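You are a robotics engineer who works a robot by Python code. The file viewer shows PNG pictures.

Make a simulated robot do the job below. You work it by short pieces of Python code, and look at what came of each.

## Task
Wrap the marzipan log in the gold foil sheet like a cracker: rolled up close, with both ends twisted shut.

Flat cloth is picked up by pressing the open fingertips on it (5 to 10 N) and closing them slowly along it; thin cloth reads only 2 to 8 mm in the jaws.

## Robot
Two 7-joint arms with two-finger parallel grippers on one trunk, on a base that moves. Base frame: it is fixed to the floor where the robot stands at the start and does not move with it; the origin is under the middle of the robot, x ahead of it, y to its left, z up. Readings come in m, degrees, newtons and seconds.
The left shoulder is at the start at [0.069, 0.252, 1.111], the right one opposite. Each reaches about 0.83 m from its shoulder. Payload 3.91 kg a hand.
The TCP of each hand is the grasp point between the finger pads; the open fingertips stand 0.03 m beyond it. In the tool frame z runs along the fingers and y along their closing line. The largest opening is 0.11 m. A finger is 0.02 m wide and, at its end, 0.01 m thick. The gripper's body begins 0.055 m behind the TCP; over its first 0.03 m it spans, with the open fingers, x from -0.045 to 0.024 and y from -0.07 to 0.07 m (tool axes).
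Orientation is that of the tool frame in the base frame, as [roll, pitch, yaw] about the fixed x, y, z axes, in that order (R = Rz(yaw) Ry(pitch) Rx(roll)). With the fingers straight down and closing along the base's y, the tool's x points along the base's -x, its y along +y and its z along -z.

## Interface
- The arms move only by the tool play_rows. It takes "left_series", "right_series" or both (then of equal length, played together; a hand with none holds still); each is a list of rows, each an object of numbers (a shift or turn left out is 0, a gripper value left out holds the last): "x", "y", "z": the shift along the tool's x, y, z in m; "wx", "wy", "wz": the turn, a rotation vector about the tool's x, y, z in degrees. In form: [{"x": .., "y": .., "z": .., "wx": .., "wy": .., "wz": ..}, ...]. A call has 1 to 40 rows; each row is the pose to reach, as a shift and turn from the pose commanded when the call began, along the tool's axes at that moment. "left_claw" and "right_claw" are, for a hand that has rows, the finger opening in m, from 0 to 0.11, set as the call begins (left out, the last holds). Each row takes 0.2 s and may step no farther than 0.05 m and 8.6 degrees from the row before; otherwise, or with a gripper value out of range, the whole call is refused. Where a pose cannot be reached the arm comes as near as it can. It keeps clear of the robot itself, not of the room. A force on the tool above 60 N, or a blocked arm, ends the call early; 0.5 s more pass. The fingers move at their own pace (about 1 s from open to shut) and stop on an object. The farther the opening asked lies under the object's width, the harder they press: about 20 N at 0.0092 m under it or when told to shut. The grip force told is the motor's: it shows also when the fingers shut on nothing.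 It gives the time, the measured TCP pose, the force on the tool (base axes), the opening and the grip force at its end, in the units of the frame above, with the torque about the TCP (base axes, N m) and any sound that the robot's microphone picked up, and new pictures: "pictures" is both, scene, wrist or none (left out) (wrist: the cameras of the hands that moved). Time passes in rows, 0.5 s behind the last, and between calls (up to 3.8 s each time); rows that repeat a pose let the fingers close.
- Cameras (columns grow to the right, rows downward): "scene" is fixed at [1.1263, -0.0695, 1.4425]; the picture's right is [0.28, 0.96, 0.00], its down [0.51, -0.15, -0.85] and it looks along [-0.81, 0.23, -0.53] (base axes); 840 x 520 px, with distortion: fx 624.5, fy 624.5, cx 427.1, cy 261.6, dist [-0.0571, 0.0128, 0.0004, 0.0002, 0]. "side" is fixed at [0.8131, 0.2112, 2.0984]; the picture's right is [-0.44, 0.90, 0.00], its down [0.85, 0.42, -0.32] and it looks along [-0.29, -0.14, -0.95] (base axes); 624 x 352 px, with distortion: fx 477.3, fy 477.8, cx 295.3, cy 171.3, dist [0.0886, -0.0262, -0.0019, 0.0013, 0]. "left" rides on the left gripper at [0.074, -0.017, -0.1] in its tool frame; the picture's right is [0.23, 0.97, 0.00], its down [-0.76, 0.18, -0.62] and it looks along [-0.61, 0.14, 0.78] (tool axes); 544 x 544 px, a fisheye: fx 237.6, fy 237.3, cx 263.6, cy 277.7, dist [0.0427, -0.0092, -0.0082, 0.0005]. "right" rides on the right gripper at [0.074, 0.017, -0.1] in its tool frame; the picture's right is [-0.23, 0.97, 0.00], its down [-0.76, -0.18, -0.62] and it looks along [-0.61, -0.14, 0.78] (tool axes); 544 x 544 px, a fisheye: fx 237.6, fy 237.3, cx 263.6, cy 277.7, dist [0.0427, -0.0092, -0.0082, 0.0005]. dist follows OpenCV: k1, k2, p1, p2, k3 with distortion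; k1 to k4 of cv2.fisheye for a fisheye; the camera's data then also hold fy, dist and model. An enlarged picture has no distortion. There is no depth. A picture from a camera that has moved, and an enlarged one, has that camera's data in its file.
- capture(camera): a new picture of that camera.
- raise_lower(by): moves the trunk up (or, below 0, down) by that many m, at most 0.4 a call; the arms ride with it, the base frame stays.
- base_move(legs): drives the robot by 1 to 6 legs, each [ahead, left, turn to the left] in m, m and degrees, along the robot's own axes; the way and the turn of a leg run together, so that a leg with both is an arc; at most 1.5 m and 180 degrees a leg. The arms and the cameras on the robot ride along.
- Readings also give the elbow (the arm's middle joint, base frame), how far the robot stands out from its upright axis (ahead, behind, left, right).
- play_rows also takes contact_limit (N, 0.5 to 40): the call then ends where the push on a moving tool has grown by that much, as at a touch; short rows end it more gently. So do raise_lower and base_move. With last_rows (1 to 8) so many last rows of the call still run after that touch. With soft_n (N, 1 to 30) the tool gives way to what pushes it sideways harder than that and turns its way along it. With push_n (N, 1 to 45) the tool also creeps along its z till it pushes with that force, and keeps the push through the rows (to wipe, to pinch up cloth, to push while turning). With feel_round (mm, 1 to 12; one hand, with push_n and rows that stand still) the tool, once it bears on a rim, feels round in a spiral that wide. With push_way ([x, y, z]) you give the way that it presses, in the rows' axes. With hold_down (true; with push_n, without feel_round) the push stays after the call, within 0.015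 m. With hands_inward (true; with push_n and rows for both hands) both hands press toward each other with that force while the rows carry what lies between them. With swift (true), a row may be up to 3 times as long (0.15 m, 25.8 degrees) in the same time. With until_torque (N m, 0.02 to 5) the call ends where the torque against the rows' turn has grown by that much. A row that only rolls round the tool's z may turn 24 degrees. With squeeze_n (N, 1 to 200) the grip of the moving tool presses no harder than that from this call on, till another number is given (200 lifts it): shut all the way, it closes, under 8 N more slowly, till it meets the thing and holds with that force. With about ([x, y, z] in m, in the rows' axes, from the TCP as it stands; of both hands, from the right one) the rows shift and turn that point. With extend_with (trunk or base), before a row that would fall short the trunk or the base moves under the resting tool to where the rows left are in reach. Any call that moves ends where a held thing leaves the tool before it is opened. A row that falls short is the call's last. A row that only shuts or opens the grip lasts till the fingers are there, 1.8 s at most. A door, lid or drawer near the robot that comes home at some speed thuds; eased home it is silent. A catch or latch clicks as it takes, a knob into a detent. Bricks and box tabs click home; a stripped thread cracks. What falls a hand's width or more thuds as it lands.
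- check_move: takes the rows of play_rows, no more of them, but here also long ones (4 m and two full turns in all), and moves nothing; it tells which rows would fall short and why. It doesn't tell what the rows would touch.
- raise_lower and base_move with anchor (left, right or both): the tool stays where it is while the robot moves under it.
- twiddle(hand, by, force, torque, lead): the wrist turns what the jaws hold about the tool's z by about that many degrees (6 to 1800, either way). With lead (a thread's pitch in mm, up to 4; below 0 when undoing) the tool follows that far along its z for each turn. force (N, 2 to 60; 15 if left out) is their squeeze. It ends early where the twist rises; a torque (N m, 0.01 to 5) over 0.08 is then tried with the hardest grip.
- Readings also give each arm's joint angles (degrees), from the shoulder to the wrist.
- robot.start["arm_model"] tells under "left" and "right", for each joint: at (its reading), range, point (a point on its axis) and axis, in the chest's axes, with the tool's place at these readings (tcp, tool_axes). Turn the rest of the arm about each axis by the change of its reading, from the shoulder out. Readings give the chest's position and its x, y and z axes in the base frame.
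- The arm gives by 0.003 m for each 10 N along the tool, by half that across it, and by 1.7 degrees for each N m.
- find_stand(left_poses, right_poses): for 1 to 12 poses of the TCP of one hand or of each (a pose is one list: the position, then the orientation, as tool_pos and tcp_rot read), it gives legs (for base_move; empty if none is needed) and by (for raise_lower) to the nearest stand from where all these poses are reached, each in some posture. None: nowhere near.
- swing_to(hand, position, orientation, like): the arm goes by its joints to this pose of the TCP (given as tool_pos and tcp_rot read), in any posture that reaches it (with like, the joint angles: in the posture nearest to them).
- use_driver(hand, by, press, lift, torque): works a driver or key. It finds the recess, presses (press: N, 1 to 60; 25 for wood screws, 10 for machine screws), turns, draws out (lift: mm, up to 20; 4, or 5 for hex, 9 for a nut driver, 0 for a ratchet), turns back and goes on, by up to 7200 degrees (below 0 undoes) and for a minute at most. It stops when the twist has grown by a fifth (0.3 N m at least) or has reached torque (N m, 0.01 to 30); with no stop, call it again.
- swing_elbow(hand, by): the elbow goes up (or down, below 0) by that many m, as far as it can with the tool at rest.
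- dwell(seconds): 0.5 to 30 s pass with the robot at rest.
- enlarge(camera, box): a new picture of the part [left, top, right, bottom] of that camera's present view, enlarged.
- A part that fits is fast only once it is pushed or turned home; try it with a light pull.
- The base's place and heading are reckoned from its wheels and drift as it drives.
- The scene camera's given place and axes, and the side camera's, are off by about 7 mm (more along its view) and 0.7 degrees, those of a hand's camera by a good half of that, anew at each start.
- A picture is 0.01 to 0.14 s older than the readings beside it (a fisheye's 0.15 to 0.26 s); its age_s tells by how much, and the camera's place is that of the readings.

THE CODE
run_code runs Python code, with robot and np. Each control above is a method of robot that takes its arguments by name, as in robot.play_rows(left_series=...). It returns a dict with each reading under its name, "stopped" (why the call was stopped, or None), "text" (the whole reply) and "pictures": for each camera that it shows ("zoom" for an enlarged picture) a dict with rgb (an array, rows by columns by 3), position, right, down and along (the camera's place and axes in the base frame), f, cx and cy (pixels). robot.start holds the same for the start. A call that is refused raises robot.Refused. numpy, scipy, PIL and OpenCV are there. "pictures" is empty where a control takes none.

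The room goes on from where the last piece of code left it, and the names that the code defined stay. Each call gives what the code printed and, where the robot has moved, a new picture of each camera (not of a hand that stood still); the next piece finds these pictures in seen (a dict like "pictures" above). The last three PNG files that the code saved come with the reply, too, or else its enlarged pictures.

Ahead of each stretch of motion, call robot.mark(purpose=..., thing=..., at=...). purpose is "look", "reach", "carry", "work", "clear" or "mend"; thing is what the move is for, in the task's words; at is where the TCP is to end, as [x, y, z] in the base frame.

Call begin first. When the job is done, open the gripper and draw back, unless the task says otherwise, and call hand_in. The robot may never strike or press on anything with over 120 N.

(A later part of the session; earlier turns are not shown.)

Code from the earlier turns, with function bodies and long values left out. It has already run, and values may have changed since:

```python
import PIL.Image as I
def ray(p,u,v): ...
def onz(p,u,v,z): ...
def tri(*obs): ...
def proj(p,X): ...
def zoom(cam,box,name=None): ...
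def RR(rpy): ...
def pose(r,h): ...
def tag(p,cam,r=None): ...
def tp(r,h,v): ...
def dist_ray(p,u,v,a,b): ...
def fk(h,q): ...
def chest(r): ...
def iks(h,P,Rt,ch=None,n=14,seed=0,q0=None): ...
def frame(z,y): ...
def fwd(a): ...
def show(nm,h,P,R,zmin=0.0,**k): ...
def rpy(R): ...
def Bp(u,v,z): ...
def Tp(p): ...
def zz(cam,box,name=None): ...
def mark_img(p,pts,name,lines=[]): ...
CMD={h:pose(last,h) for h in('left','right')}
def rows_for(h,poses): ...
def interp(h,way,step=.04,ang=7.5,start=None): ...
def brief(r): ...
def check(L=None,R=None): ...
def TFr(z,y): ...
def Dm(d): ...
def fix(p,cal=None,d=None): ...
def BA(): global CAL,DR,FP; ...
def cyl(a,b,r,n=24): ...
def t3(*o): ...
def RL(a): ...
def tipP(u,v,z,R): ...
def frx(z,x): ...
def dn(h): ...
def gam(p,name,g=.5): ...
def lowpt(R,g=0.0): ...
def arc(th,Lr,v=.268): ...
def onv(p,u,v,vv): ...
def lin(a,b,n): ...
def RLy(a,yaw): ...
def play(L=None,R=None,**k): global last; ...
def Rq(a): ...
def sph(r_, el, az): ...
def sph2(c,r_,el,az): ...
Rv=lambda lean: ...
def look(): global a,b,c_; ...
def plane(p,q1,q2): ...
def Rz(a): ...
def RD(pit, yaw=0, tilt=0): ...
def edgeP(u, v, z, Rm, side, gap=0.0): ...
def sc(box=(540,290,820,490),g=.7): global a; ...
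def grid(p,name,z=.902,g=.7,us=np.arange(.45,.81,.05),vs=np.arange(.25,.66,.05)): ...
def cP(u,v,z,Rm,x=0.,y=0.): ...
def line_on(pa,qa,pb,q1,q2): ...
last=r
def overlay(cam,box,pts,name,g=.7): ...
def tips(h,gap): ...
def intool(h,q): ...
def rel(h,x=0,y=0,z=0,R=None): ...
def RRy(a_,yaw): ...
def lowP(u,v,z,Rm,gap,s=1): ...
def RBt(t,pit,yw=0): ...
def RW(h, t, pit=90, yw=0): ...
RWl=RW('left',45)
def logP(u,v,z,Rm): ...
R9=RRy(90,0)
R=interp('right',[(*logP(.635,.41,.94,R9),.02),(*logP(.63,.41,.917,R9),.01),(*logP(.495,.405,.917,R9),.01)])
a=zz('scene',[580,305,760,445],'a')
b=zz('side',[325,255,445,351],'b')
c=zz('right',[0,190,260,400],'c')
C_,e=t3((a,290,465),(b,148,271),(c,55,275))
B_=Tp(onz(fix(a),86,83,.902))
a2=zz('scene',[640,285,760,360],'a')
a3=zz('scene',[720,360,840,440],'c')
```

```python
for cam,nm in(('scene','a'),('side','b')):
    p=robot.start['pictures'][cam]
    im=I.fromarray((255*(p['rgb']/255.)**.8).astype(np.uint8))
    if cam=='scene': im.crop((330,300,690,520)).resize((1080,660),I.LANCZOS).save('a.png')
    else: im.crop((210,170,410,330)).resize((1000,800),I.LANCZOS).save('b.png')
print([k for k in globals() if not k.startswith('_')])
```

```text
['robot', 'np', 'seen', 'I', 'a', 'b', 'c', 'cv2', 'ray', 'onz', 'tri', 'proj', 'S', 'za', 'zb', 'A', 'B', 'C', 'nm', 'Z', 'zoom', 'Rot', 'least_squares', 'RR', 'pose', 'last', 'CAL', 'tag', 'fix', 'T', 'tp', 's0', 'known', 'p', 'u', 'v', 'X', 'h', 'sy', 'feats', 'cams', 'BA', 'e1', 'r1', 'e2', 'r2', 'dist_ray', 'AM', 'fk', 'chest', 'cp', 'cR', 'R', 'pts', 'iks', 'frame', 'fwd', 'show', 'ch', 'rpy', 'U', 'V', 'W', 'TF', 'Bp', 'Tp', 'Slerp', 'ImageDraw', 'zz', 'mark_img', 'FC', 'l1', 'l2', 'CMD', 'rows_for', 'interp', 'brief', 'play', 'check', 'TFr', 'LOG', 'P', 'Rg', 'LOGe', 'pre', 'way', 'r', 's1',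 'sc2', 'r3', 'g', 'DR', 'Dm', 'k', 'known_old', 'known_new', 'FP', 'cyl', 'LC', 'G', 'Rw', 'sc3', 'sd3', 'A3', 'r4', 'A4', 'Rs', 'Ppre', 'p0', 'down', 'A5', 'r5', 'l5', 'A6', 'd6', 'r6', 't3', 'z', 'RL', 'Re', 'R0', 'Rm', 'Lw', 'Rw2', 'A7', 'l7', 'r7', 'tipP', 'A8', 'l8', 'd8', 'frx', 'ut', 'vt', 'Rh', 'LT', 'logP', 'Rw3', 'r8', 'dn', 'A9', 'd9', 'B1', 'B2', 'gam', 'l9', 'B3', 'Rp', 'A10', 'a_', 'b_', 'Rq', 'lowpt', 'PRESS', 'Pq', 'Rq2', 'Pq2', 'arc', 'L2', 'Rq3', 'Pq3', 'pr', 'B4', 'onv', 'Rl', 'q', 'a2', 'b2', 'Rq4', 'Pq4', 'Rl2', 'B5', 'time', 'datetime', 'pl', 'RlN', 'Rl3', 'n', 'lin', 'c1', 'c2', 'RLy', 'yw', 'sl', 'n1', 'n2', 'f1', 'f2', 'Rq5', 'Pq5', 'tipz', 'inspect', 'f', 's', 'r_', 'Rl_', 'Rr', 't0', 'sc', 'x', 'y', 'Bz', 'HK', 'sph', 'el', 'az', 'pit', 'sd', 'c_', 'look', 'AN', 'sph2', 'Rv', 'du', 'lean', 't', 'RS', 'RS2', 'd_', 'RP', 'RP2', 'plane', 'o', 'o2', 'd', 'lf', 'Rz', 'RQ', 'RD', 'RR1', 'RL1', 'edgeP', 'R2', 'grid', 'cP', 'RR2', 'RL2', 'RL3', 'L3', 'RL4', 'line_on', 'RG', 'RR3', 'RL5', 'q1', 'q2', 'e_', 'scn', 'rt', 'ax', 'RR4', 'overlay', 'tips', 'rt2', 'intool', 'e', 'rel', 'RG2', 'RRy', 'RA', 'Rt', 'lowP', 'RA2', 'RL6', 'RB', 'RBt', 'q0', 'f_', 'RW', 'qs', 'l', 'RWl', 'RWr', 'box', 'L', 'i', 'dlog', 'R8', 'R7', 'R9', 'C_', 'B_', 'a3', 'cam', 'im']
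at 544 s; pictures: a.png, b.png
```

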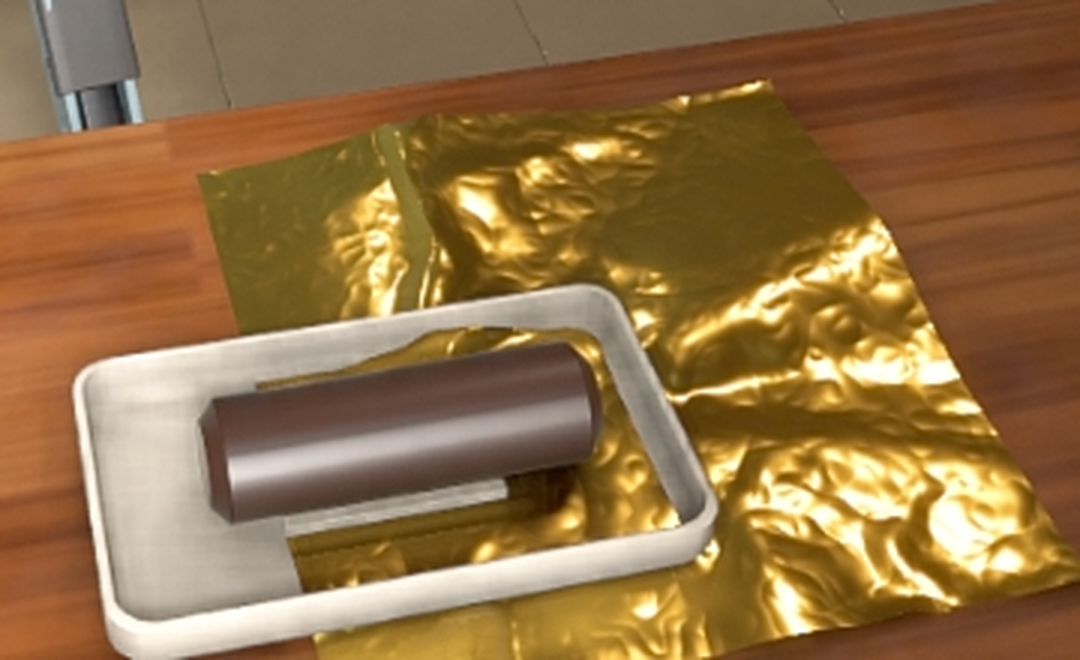

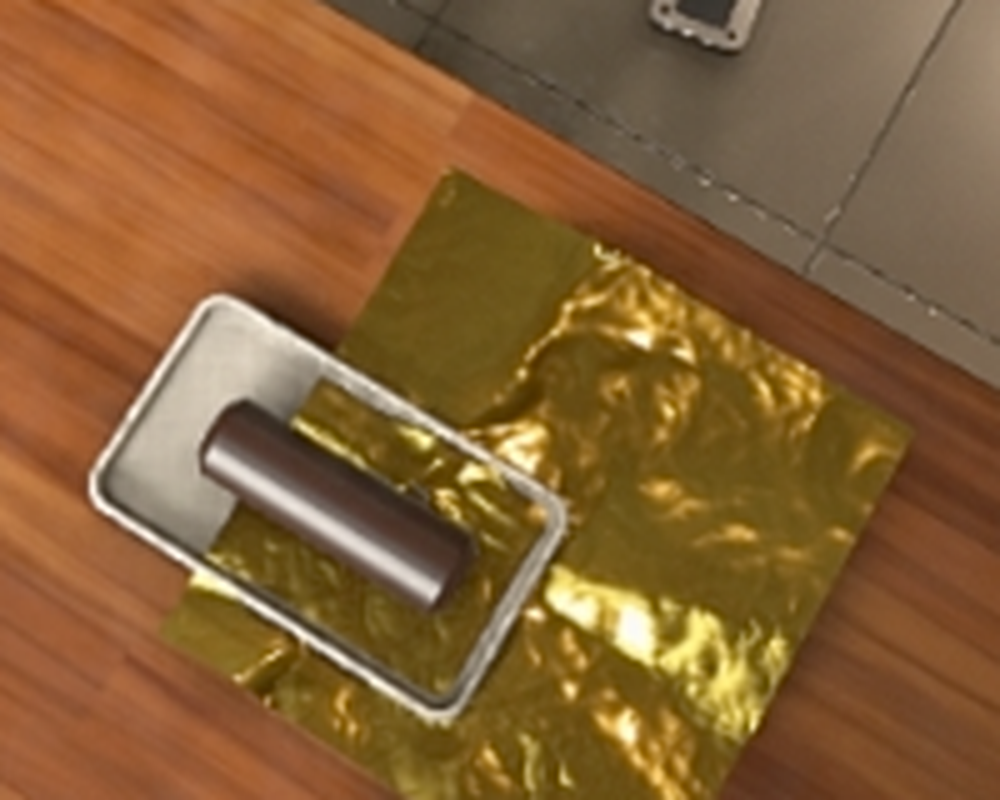

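```python
ps=fix(tag(dict(robot.start['pictures']['side']),'side'))
cs=[Tp(onz(ps,210+x/5,170+y/5,.902)) for x,y in[(452,168),(915,432),(158,632)]]
print(cs,np.linalg.norm(cs[0]-cs[1]),np.linalg.norm(cs[0]-cs[2]))
ps=fix(tag(dict(robot.start['pictures']['scene']),'scene'))
cs=[Tp(onz(ps,330+x/3,300+y/3,.902)) for x,y in[(198,175),(768,80),(1088,575)]]
print(cs,np.linalg.norm(cs[0]-cs[1]),np.linalg.norm(cs[1]-cs[2]))
```

```text
[array([0.5159, 0.1246, 0.902 ]), array([0.5142, 0.3885, 0.902 ]), array([0.7859, 0.1204, 0.902 ])] 0.2638699085030766 0.27002058221844305
[array([0.5168, 0.1225, 0.902 ]), array([0.5106, 0.3894, 0.902 ]), array([0.7866, 0.3834, 0.902 ])] 0.2669410579134694 0.27614076095281237
at 544 s; pictures: none, as the robot has not moved
```

```python
for x,y in [(86,83),(140,160),(175,260),(225,365),(290,465)]: print(Tp(onz(fix(a),x,y,.903)))
for x,y in [(322,28),(262,100),(200,195),(148,271)]: print('s',Tp(onz(fix(b),x,y,.905)))
print(tp(last,'right',[0,0,.017]))
```

```text
[0.5125 0.3806 0.903 ]
[0.5579 0.3813 0.903 ]
[0.6087 0.3703 0.903 ]
[0.6574 0.3641 0.903 ]
[0.7004 0.364  0.903 ]
s [0.5351 0.3829 0.905 ]
s [0.5971 0.3707 0.905 ]
s [0.6709 0.3646 0.905 ]
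s [0.729  0.3586 0.905 ]
[0.5298 0.3573 0.9203]
at 544 s; pictures: none, as the robot has not moved
```

```python
Rp=RD(90,-6.5)
robot.mark(purpose='carry',thing='marzipan log (onto the foil\'s right edge as a clamp)',at=list(logP(.592,.389,.914,Rp)[0]))
R=interp('right',[(*logP(.50,.402,.95,R9),.017),(*logP(.56,.392,.965,RD(90,-35)),.02),(*logP(.592,.389,.945,Rp),.015),(*logP(.592,.389,.917,Rp),.008)])
L=[CMD['left']]*6+interp('left',[(*cP(.627,.505,.93,RWl,.01,0),.015),(*cP(.60,.57,.965,RWl,.01,0),.015)])
print(len(R),len(L),robot.check_move(right_series=rows_for('right',R))['text'][:300])
play(L,R)
a=zz('scene',[570,285,840,470],'a');grid(a,'a')
b=zz('side',[330,255,470,351],'b');grid(b,'b')
c=zz('left',[110,130,450,330],'c');gam(c,'c',.6)
```

```text
18 15 every row is in reach
t 548.8 stopped None
left uvz [0.5994 0.5844 0.9963] z [-0.   -0.71 -0.71] y [ 1. -0.  0.] F [1.  0.5 0.9] M [-0.02  0.06 -0.02] gap 0.1099 0.0 q [98.0, 46.6, -104.2, 92.1, 129.5, -46.1, -66.9]
right uvz [0.5942 0.3873 0.938 ] z [ 0.  0. -1.] y [-0.11 -0.99 -0.  ] F [-0.3 -1.3 11.4] M [-0.08  0.1  -0.02] gap 0.04 19.6 q [84.6, 16.3, -85.2, 82.1, -106.2, 87.5, 71.9]
  > left joints allow a turn about the tool's z of: [110.0, -260.0]
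  > right joints allow a turn about the tool's z of: [100.0, -240.0]
at 549 s; pictures: scene, right, left, side, a.png, b.png, c.png
```

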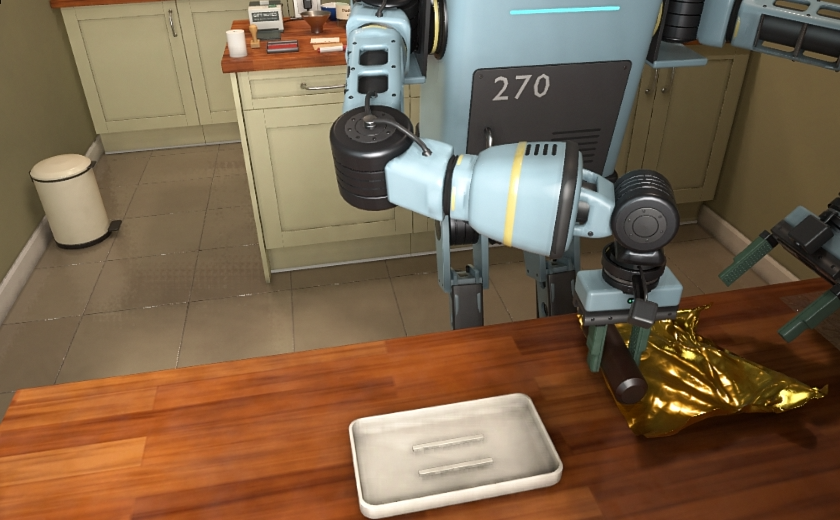

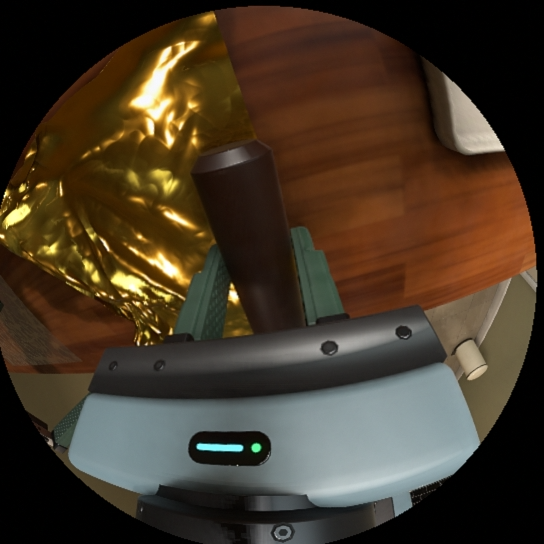

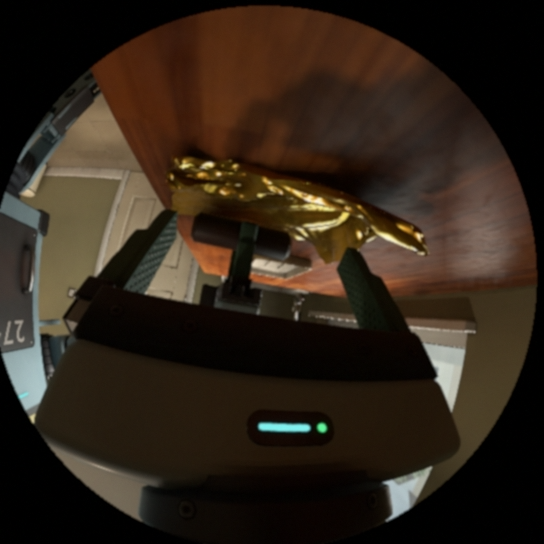

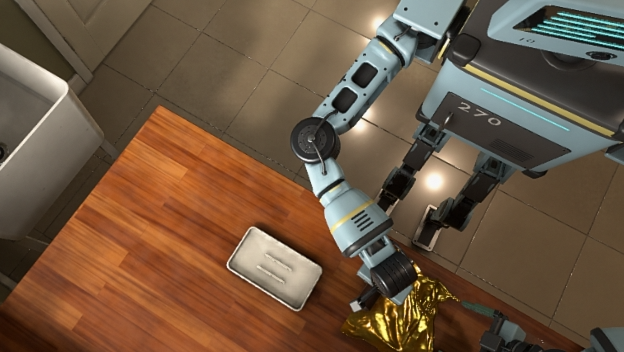

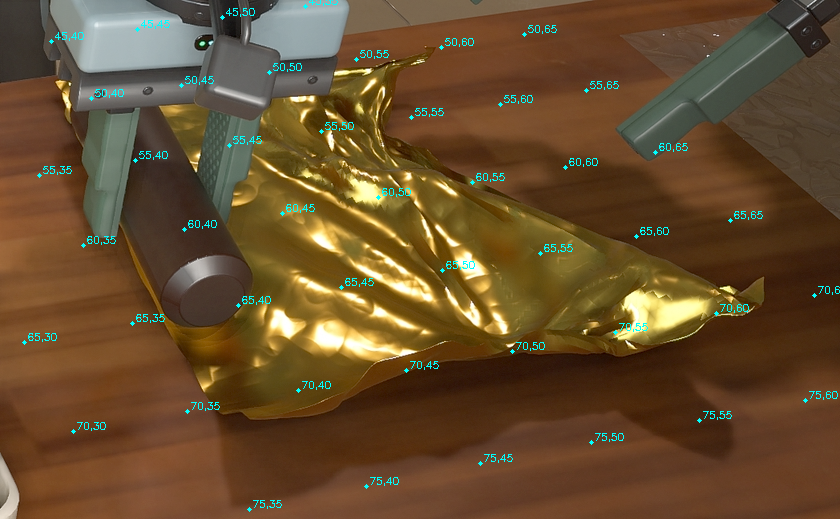

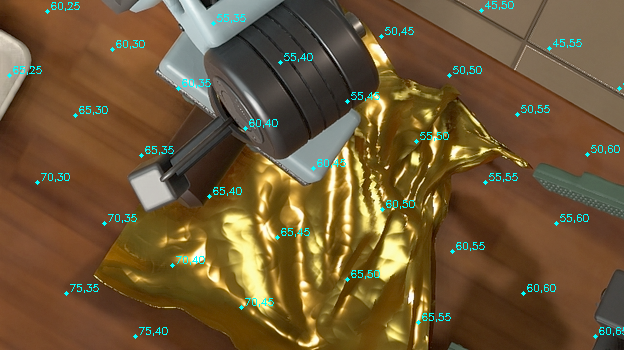

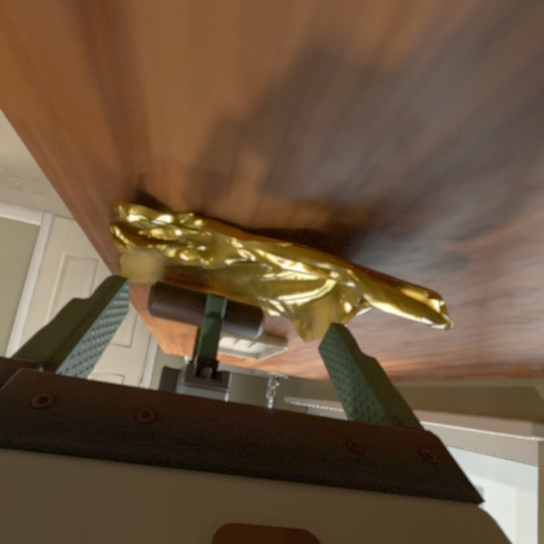

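```python
robot.mark(purpose='work',thing='gold foil sheet (stretch it flat)',at=list(cP(.597,.555,.892,RWl,.01,0)[0]))
L=interp('left',[(*cP(.594,.515,.935,RWl,.01,0),.02),(*cP(.594,.512,.892,RWl,.01,0),.009),(*cP(.597,.555,.892,RWl,.01,0),.006)])
R=interp('right',[(*logP(.592,.389,.912,Rp),.001)])
play(L,R,left_claw=.072)
a=zz('scene',[570,285,840,470],'a');grid(a,'a')
b=zz('side',[330,255,470,351],'b');grid(b,'b')
```

```text
t 552.8 stopped None
left uvz [0.597  0.564  0.9299] z [-0.01 -0.72 -0.69] y [ 1.   -0.01  0.  ] F [-1.6 -7.7 11.6] M [-0.36  0.11 -0.1 ] gap 0.0719 0.0 q [89.1, 42.1, -103.0, 86.8, 129.0, -41.6, -72.4]
right uvz [0.5925 0.3888 0.9302] z [ 0.    0.01 -1.  ] y [-0.11 -0.99 -0.01] F [1.3 3.4 8.1] M [ 0.27 -0.04 -0.02] gap 0.0398 19.5 q [83.9, 16.5, -85.4, 82.1, -106.6, 86.3, 71.7]
  > left joints allow a turn about the tool's z of: [110.0, -260.0]
  > right joints allow a turn about the tool's z of: [120.0, -240.0]
at 553 s; pictures: scene, right, left, side, a.png, b.png
```

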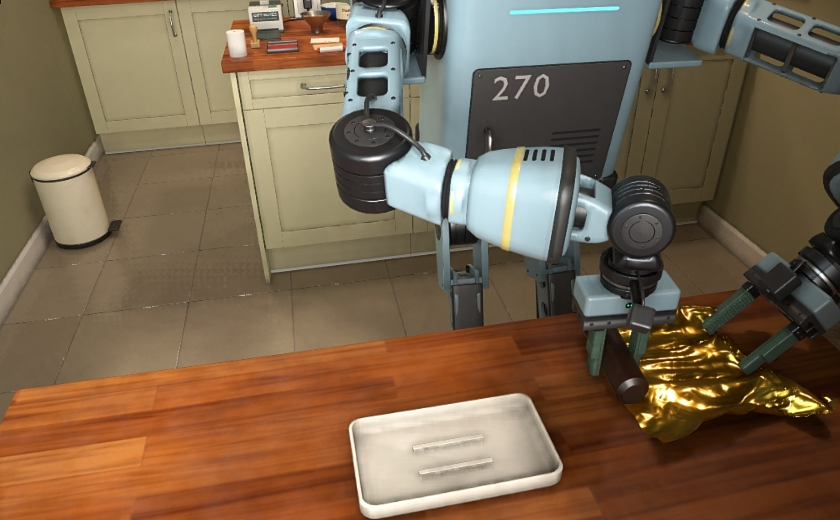

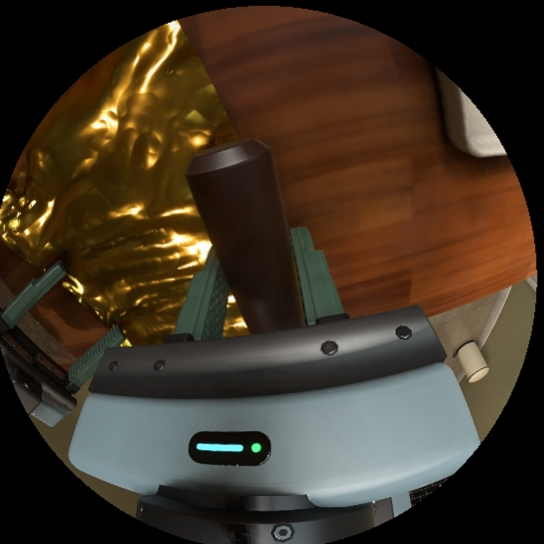

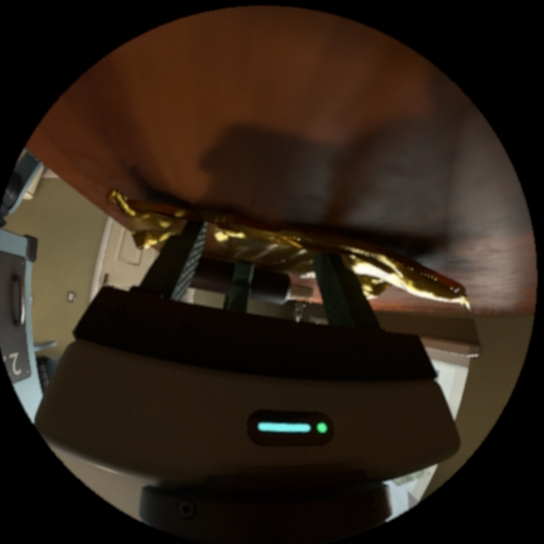

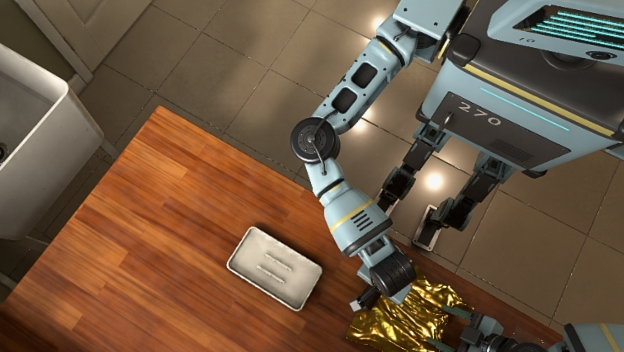

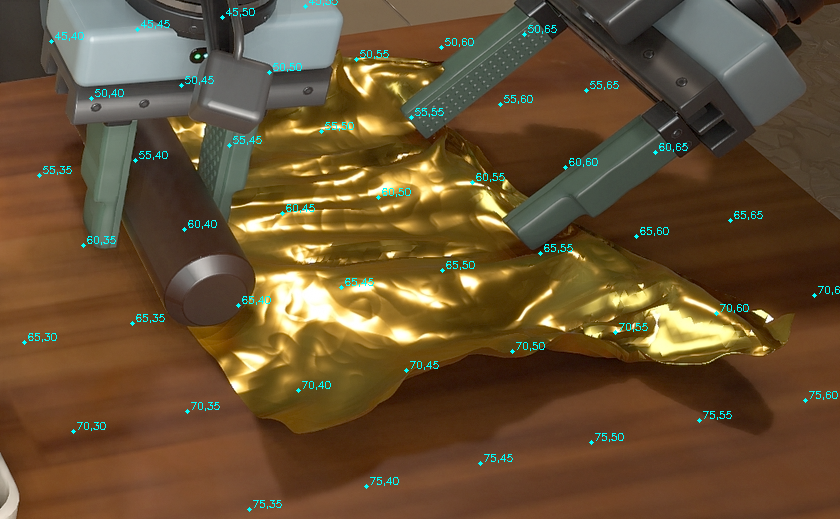

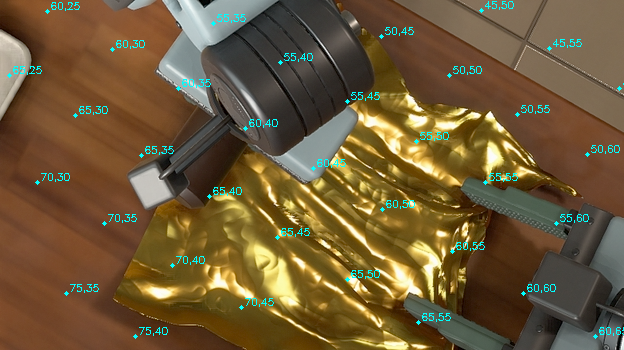

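```python
a=zz('scene',[680,300,840,430],'a');gam(a,'a',.6)
b=zz('left',[90,170,290,290],'b');gam(b,'b',.5)
c=zz('left',[270,210,480,330],'c');gam(c,'c',.5)
```

```text
at 553 s; pictures: a.png, b.png, c.png
```

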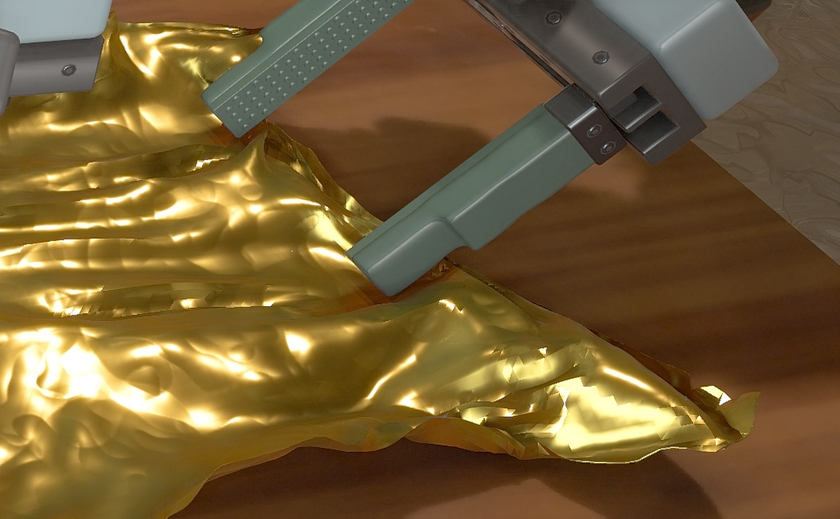

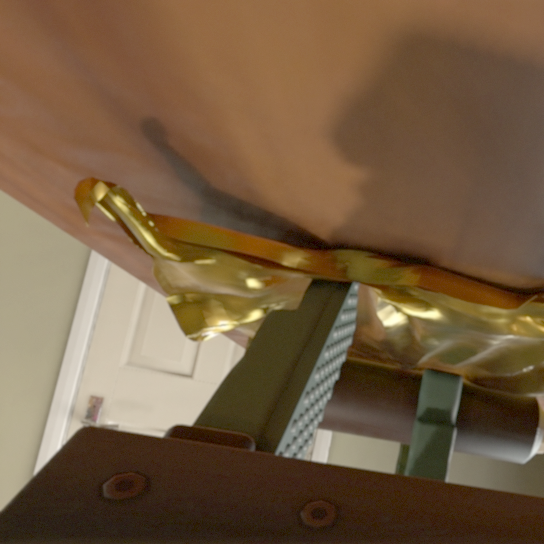

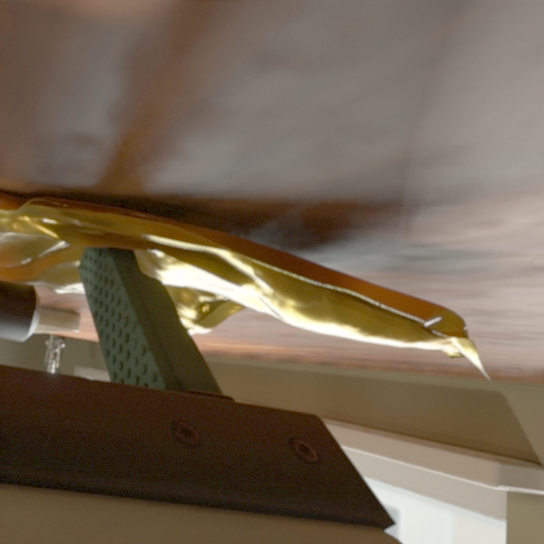

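```python
robot.mark(purpose='carry',thing='marzipan log (further onto the foil\'s edge)',at=list(Bp(.594,.405,.931)))
R=interp('right',[(Bp(.593,.395,.940),Rp,.012),(Bp(.594,.405,.939),Rp,.012),(Bp(.594,.405,.9305),Rp,.006)])
L=interp('left',[cP(.597,.551,.892,RWl,.01,0)])
play(L,R)
robot.mark(purpose='reach',thing='marzipan log (to press on its top)',at=list(Bp(.594,.405,.982)))
R=[CMD['right']]*2+interp('right',[(Bp(.594,.405,.982),Rp,.014)])
play(None,R,right_claw=.05)
a=zz('scene',[570,300,720,440],'a');grid(a,'a',z=.922,us=np.arange(.52,.70,.02),vs=np.array([.385,.405,.425]))
```

```text
t 554.6 stopped None
left uvz [0.598  0.5646 0.9293] z [-0.   -0.71 -0.7 ] y [ 1. -0.  0.] F [-1.9 -0.3 11.8] M [-0.19  0.09 -0.06] gap 0.0718 0.0 q [89.6, 42.1, -103.4, 87.1, 128.3, -41.5, -71.4]
right uvz [0.5941 0.403  0.9307] z [-0.  0. -1.] y [-0.11 -0.99 -0.  ] F [-0.4 -1.1 -0.8] M [ 0.01  0.01 -0.02] gap 0.0398 19.0 q [84.2, 13.7, -85.7, 79.6, -106.7, 87.1, 72.2]
  > left joints allow a turn about the tool's z of: [110.0, -260.0]
  > right joints allow a turn about the tool's z of: [100.0, -240.0]
t 556.6 stopped None
left uvz [0.598  0.5646 0.9293] z [-0.   -0.72 -0.7 ] y [ 1. -0.  0.] F [-2.8  0.4 13.4] M [-0.2   0.09 -0.1 ] gap 0.0718 0.2 q [89.5, 42.1, -103.4, 87.0, 128.3, -41.5, -71.5]
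right uvz [0.5936 0.402  0.9812] z [ 0.  0. -1.] y [-0.11 -0.99 -0.  ] F [1.2 0.6 0.4] M [-0.01 -0.01  0.  ] gap 0.0499 0.1 q [88.2, 14.5, -83.1, 82.4, -103.5, 91.5, 73.5]
  > right joints allow a turn about the tool's z of: [100.0, -240.0]
at 557 s; pictures: scene, right, side, a.png
```

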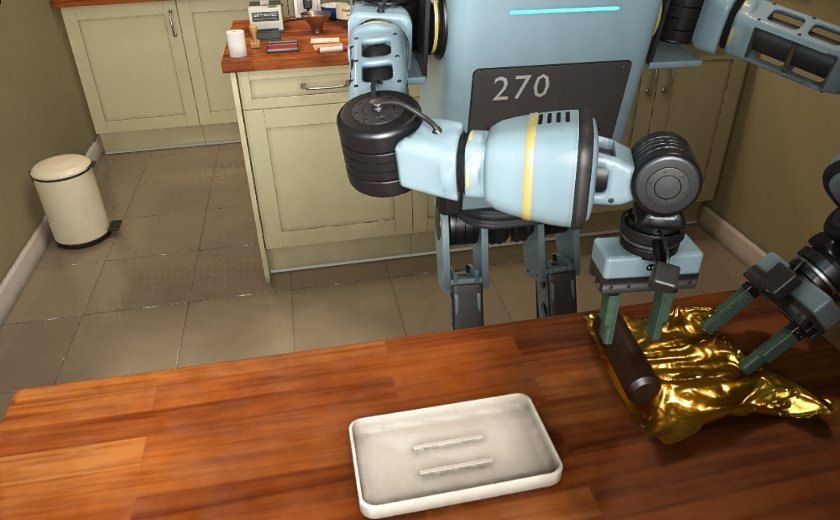

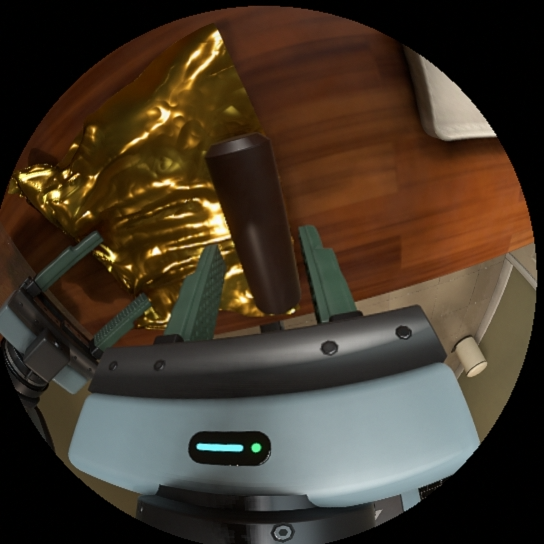

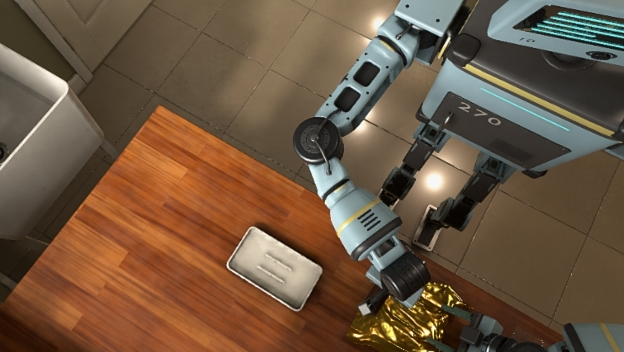

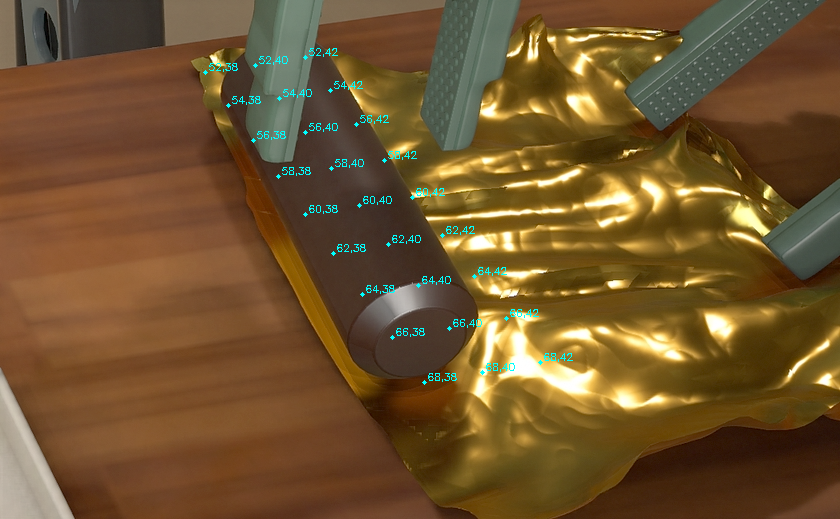

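```python
robot.mark(purpose='work',thing='gold foil sheet (stretch its left hem out)',at=list(cP(.599,.59,.885,RWl,.01,0)[0]))
R=[CMD['right']]*1+interp('right',[(Bp(.595,.404,.955),Rp,.006)])
L=[CMD['left']]*4+interp('left',[(*cP(.597,.551,.885,RWl,.01,0),.003),(*cP(.599,.59,.885,RWl,.01,0),.005)])
play(L,R,right_claw=.018)
a=zz('scene',[570,285,840,470],'a');grid(a,'a')
b=zz('side',[330,255,470,351],'b');grid(b,'b')
```

```text
t 560.3 stopped None
left uvz [0.5974 0.5947 0.9284] z [-0.01 -0.74 -0.68] y [ 1.   -0.02  0.  ] F [ -2.3 -17.2  23.8] M [-0.86  0.26 -0.27] gap 0.0714 0.0 q [87.0, 45.1, -100.8, 84.6, 132.4, -45.3, -78.9]
right uvz [0.5974 0.4045 0.97  ] z [ 0.02  0.03 -1.  ] y [-0.11 -0.99 -0.03] F [ 4.5  3.4 32. ] M [ 0.37  0.   -0.02] gap 0.0193 3.5 q [86.8, 14.4, -83.3, 81.5, -104.7, 89.1, 72.7]
  > left joints allow a turn about the tool's z of: [100.0, -270.0]
  > right joints allow a turn about the tool's z of: [100.0, -240.0]
at 562 s; pictures: scene, right, left, side, a.png, b.png
```

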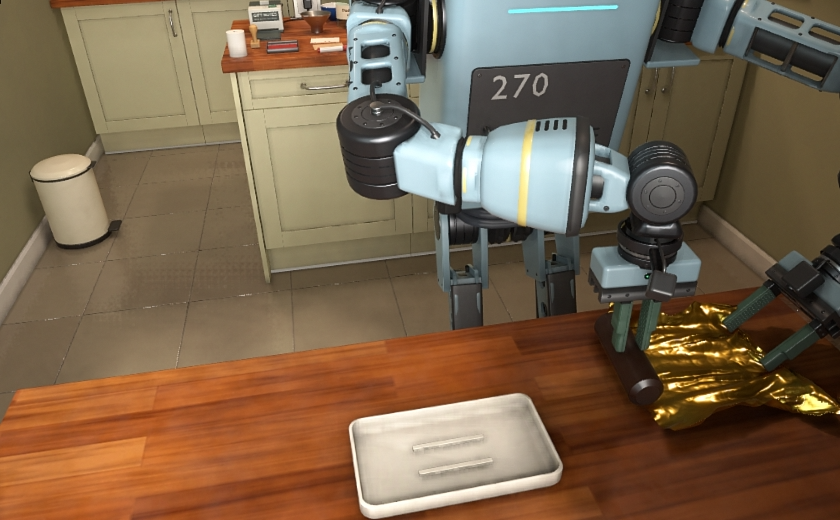

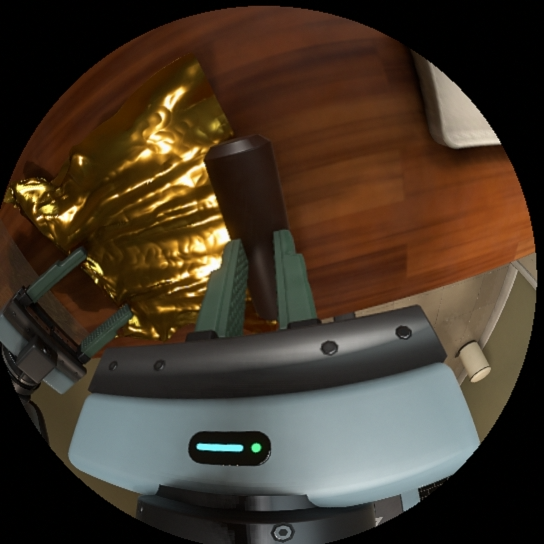

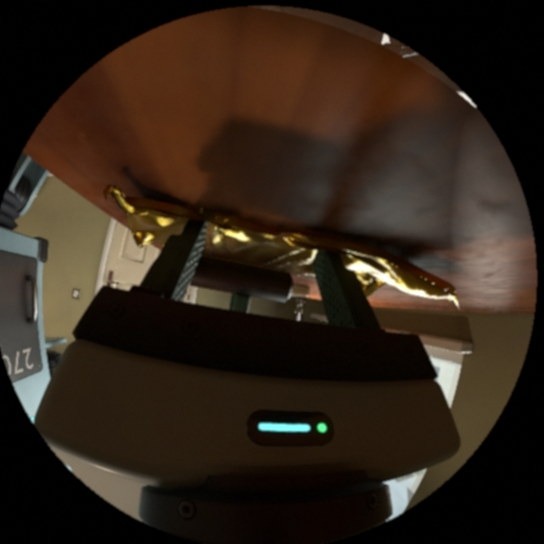

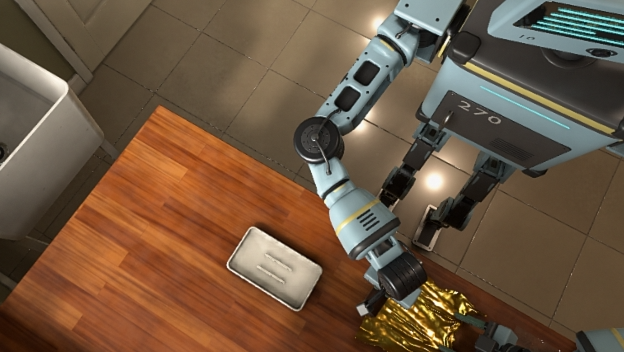

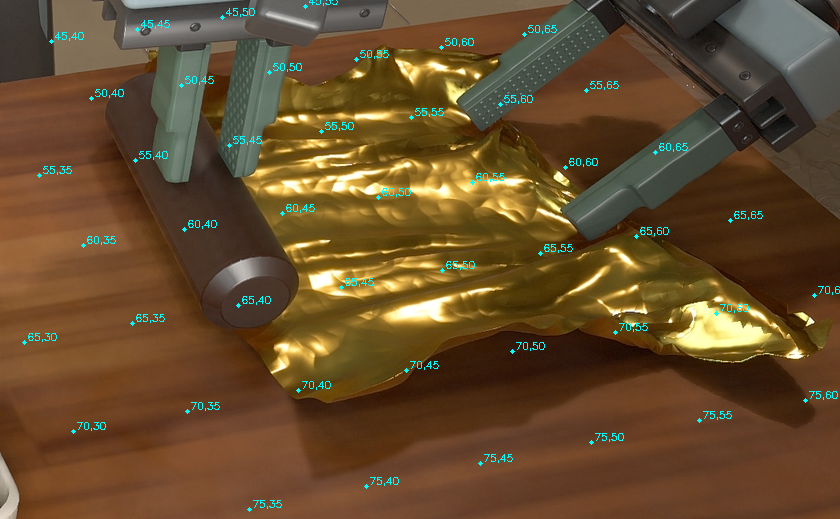

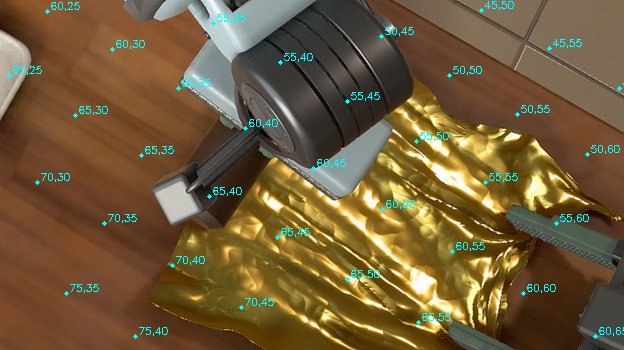

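```python
RWr=RW('right',8,90,0)
robot.mark(purpose='reach',thing='gold foil sheet (pin its right side)',at=list(cP(.597,.441,.885,RWr,.01,0)[0]))
R=interp('right',[(Bp(.595,.405,.99),Rp,.018)])
play([cP(.598,.583,.888,RWl,.01,0)],R)
R=interp('right',[(*cP(.597,.441,.955,RWr,.01,0),.02),(*cP(.597,.441,.915,RWr,.01,0),.015),(*cP(.597,.441,.885,RWr,.01,0),.007)],ang=8.2)
print(robot.check_move(right_series=rows_for('right',R))['text'][:300])
play(None,R,right_claw=.072)
a=zz('scene',[570,285,840,470],'a');grid(a,'a')
```

```text
t 563.0 stopped None
left uvz [0.5994 0.5974 0.9284] z [-0.   -0.72 -0.69] y [ 1.   -0.01  0.  ] F [-3.6 -0.8 19. ] M [-0.31  0.23 -0.12] gap 0.0723 0.4 q [88.3, 45.3, -101.9, 85.7, 130.4, -44.7, -76.3]
right uvz [0.5944 0.4048 0.9891] z [ 0.01  0.   -1.  ] y [-0.11 -0.99 -0.  ] F [-0.  -0.7 -0.5] M [ 0.    0.   -0.01] gap 0.0178 0.1 q [88.7, 14.4, -82.7, 82.6, -103.1, 92.1, 73.6]
  > left joints allow a turn about the tool's z of: [100.0, -270.0]
  > right joints allow a turn about the tool's z of: [100.0, -240.0]
every row is in reach
t 567.0 stopped None
left uvz [0.5991 0.5976 0.9284] z [-0.   -0.72 -0.69] y [ 1.   -0.01  0.  ] F [ 1.7 -0.4 20.8] M [-0.31  0.21 -0.16] gap 0.0722 0.0 q [88.2, 45.2, -101.8, 85.4, 130.6, -44.8, -76.4]
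right uvz [0.5961 0.4461 0.9331] z [ 0.    0.14 -0.99] y [-1. -0. -0.] F [-5.8 -4.  37.5] M [-0.3   0.41 -0.04] gap 0.0713 0.3 q [79.3, 9.9, -78.4, 75.9, -109.4, 84.2, 153.0]
  > right joints allow a turn about the tool's z of: [20.0, -320.0]
at 567 s; pictures: scene, right, side, a.png
```

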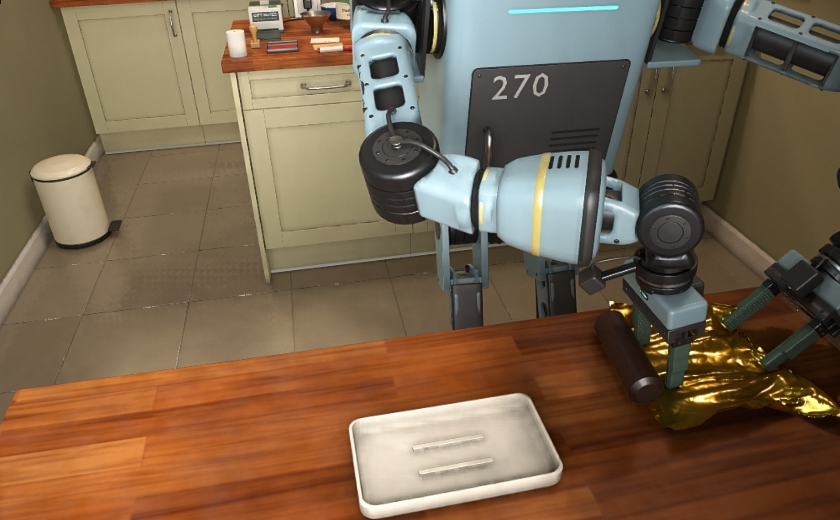

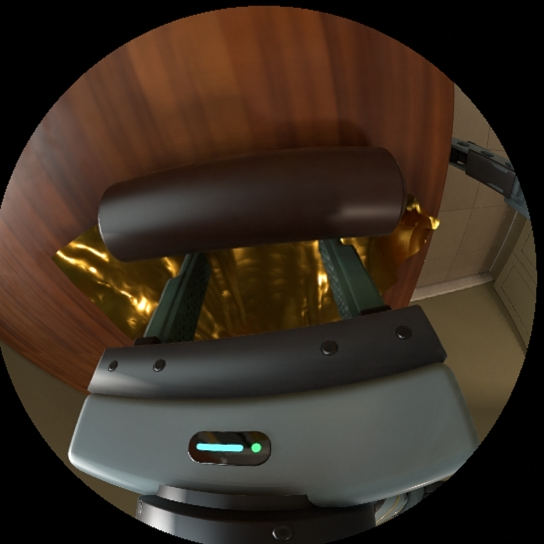

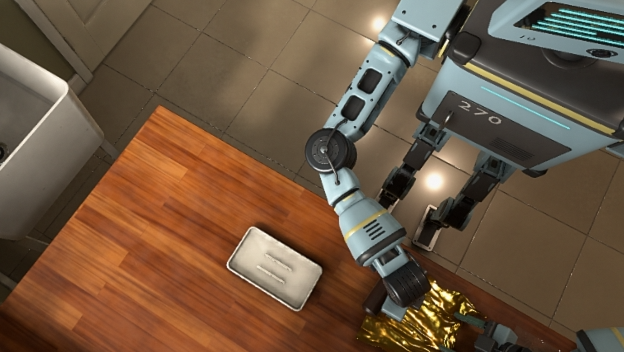

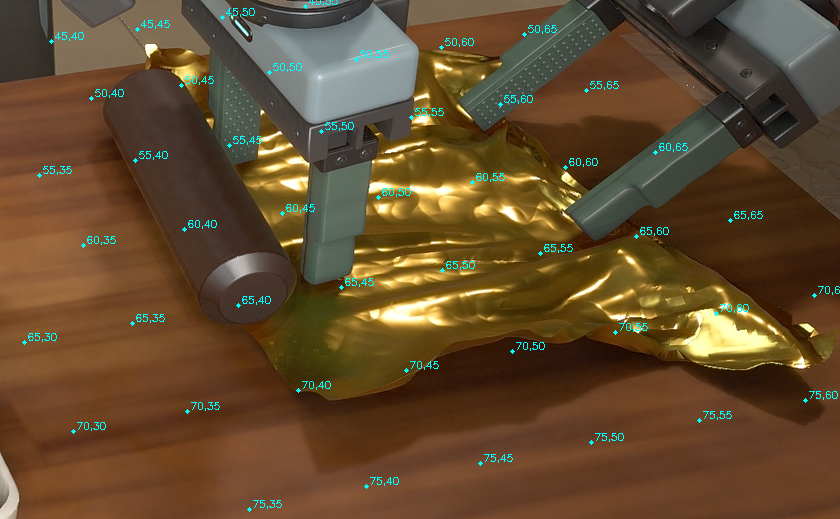

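```python
RWl=RW('left',36)
robot.mark(purpose='work',thing='gold foil sheet (stretch its left hem out)',at=list(cP(.6,.625,.885,RWl,.01,0)[0]))
L=interp('left',[(*cP(.6,.625,.885,RWl,.01,0),.005)])
R=interp('right',[(*cP(.597,.440,.888,RWr,.01,0),.002)])
play(L,R)
a=zz('scene',[570,285,840,470],'a');grid(a,'a')
b=zz('side',[330,255,480,351],'b');grid(b,'b')
```

```text
t 568.9 stopped None
left uvz [0.6    0.6187 0.9309] z [-0.   -0.63 -0.78] y [ 1.   -0.01  0.01] F [ -2.1 -26.2  23.5] M [-1.04  0.11 -0.07] gap 0.0716 0.0 q [93.3, 45.9, -106.6, 86.6, 125.4, -46.4, -71.4]
right uvz [0.5966 0.4511 0.9321] z [ 0.    0.17 -0.99] y [-1.   -0.01 -0.  ] F [ 2.4 13.6 28.1] M [ 0.32  0.34 -0.06] gap 0.0709 0.1 q [79.0, 9.7, -78.0, 75.7, -109.2, 83.2, 152.7]
  > left joints allow a turn about the tool's z of: [110.0, -260.0]
  > right joints allow a turn about the tool's z of: [20.0, -320.0]
at 570 s; pictures: scene, right, left, side, a.png, b.png
```

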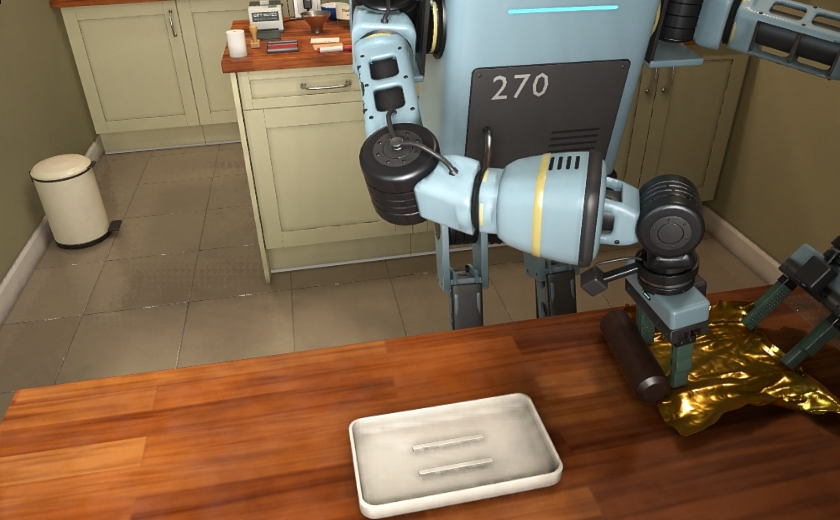

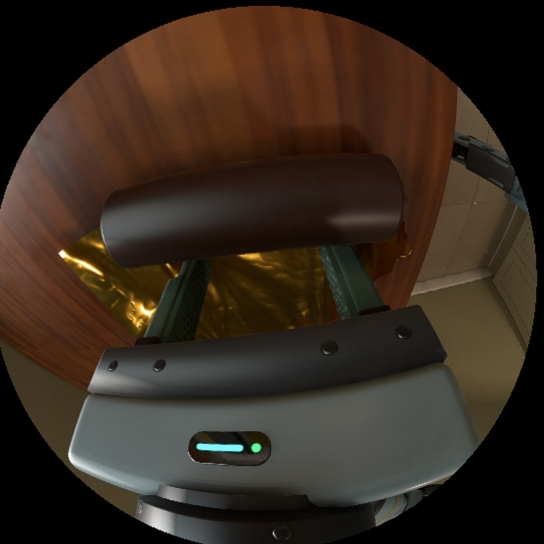

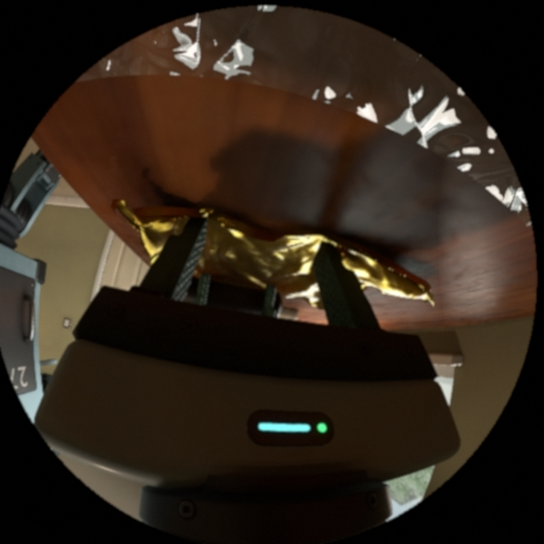

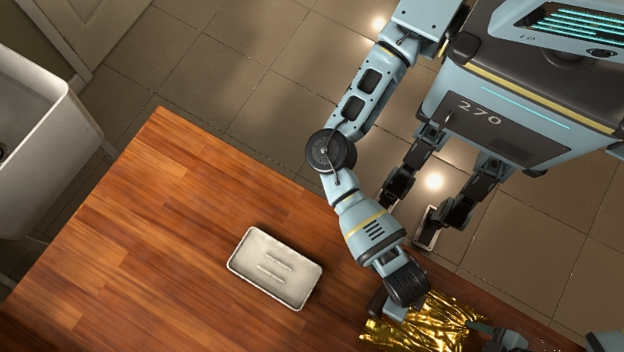

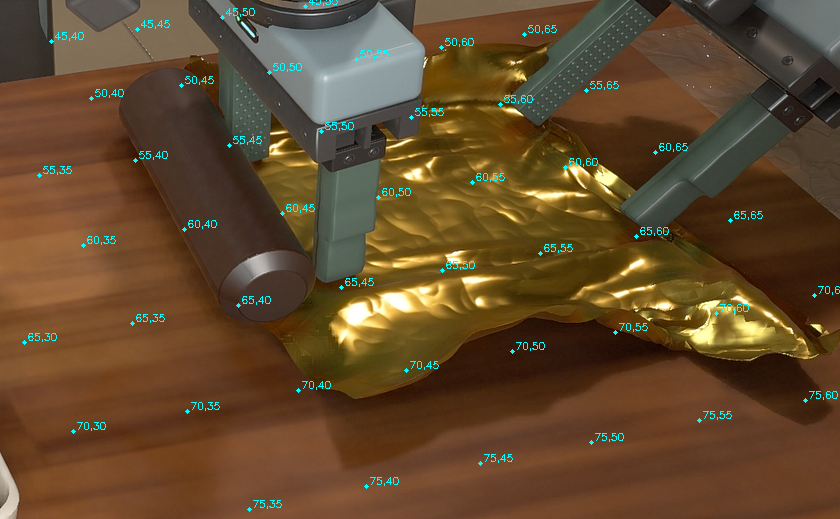

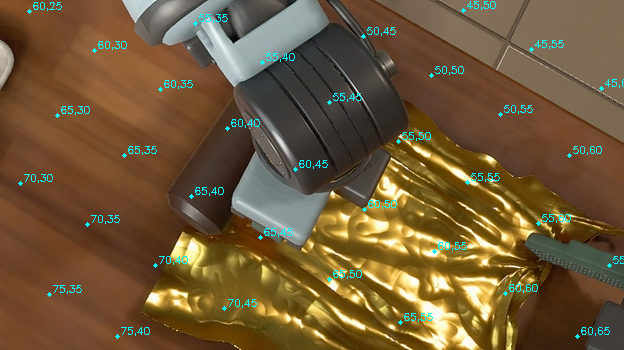

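```python
a=zz('scene',[720,300,840,400],'a');gam(a,'a',.55)
b=zz('left',[170,185,370,285],'b');gam(b,'b',.5)
c=zz('side',[410,295,490,351],'c');gam(c,'c',.6)
```

```text
at 570 s; pictures: a.png, b.png, c.png
```

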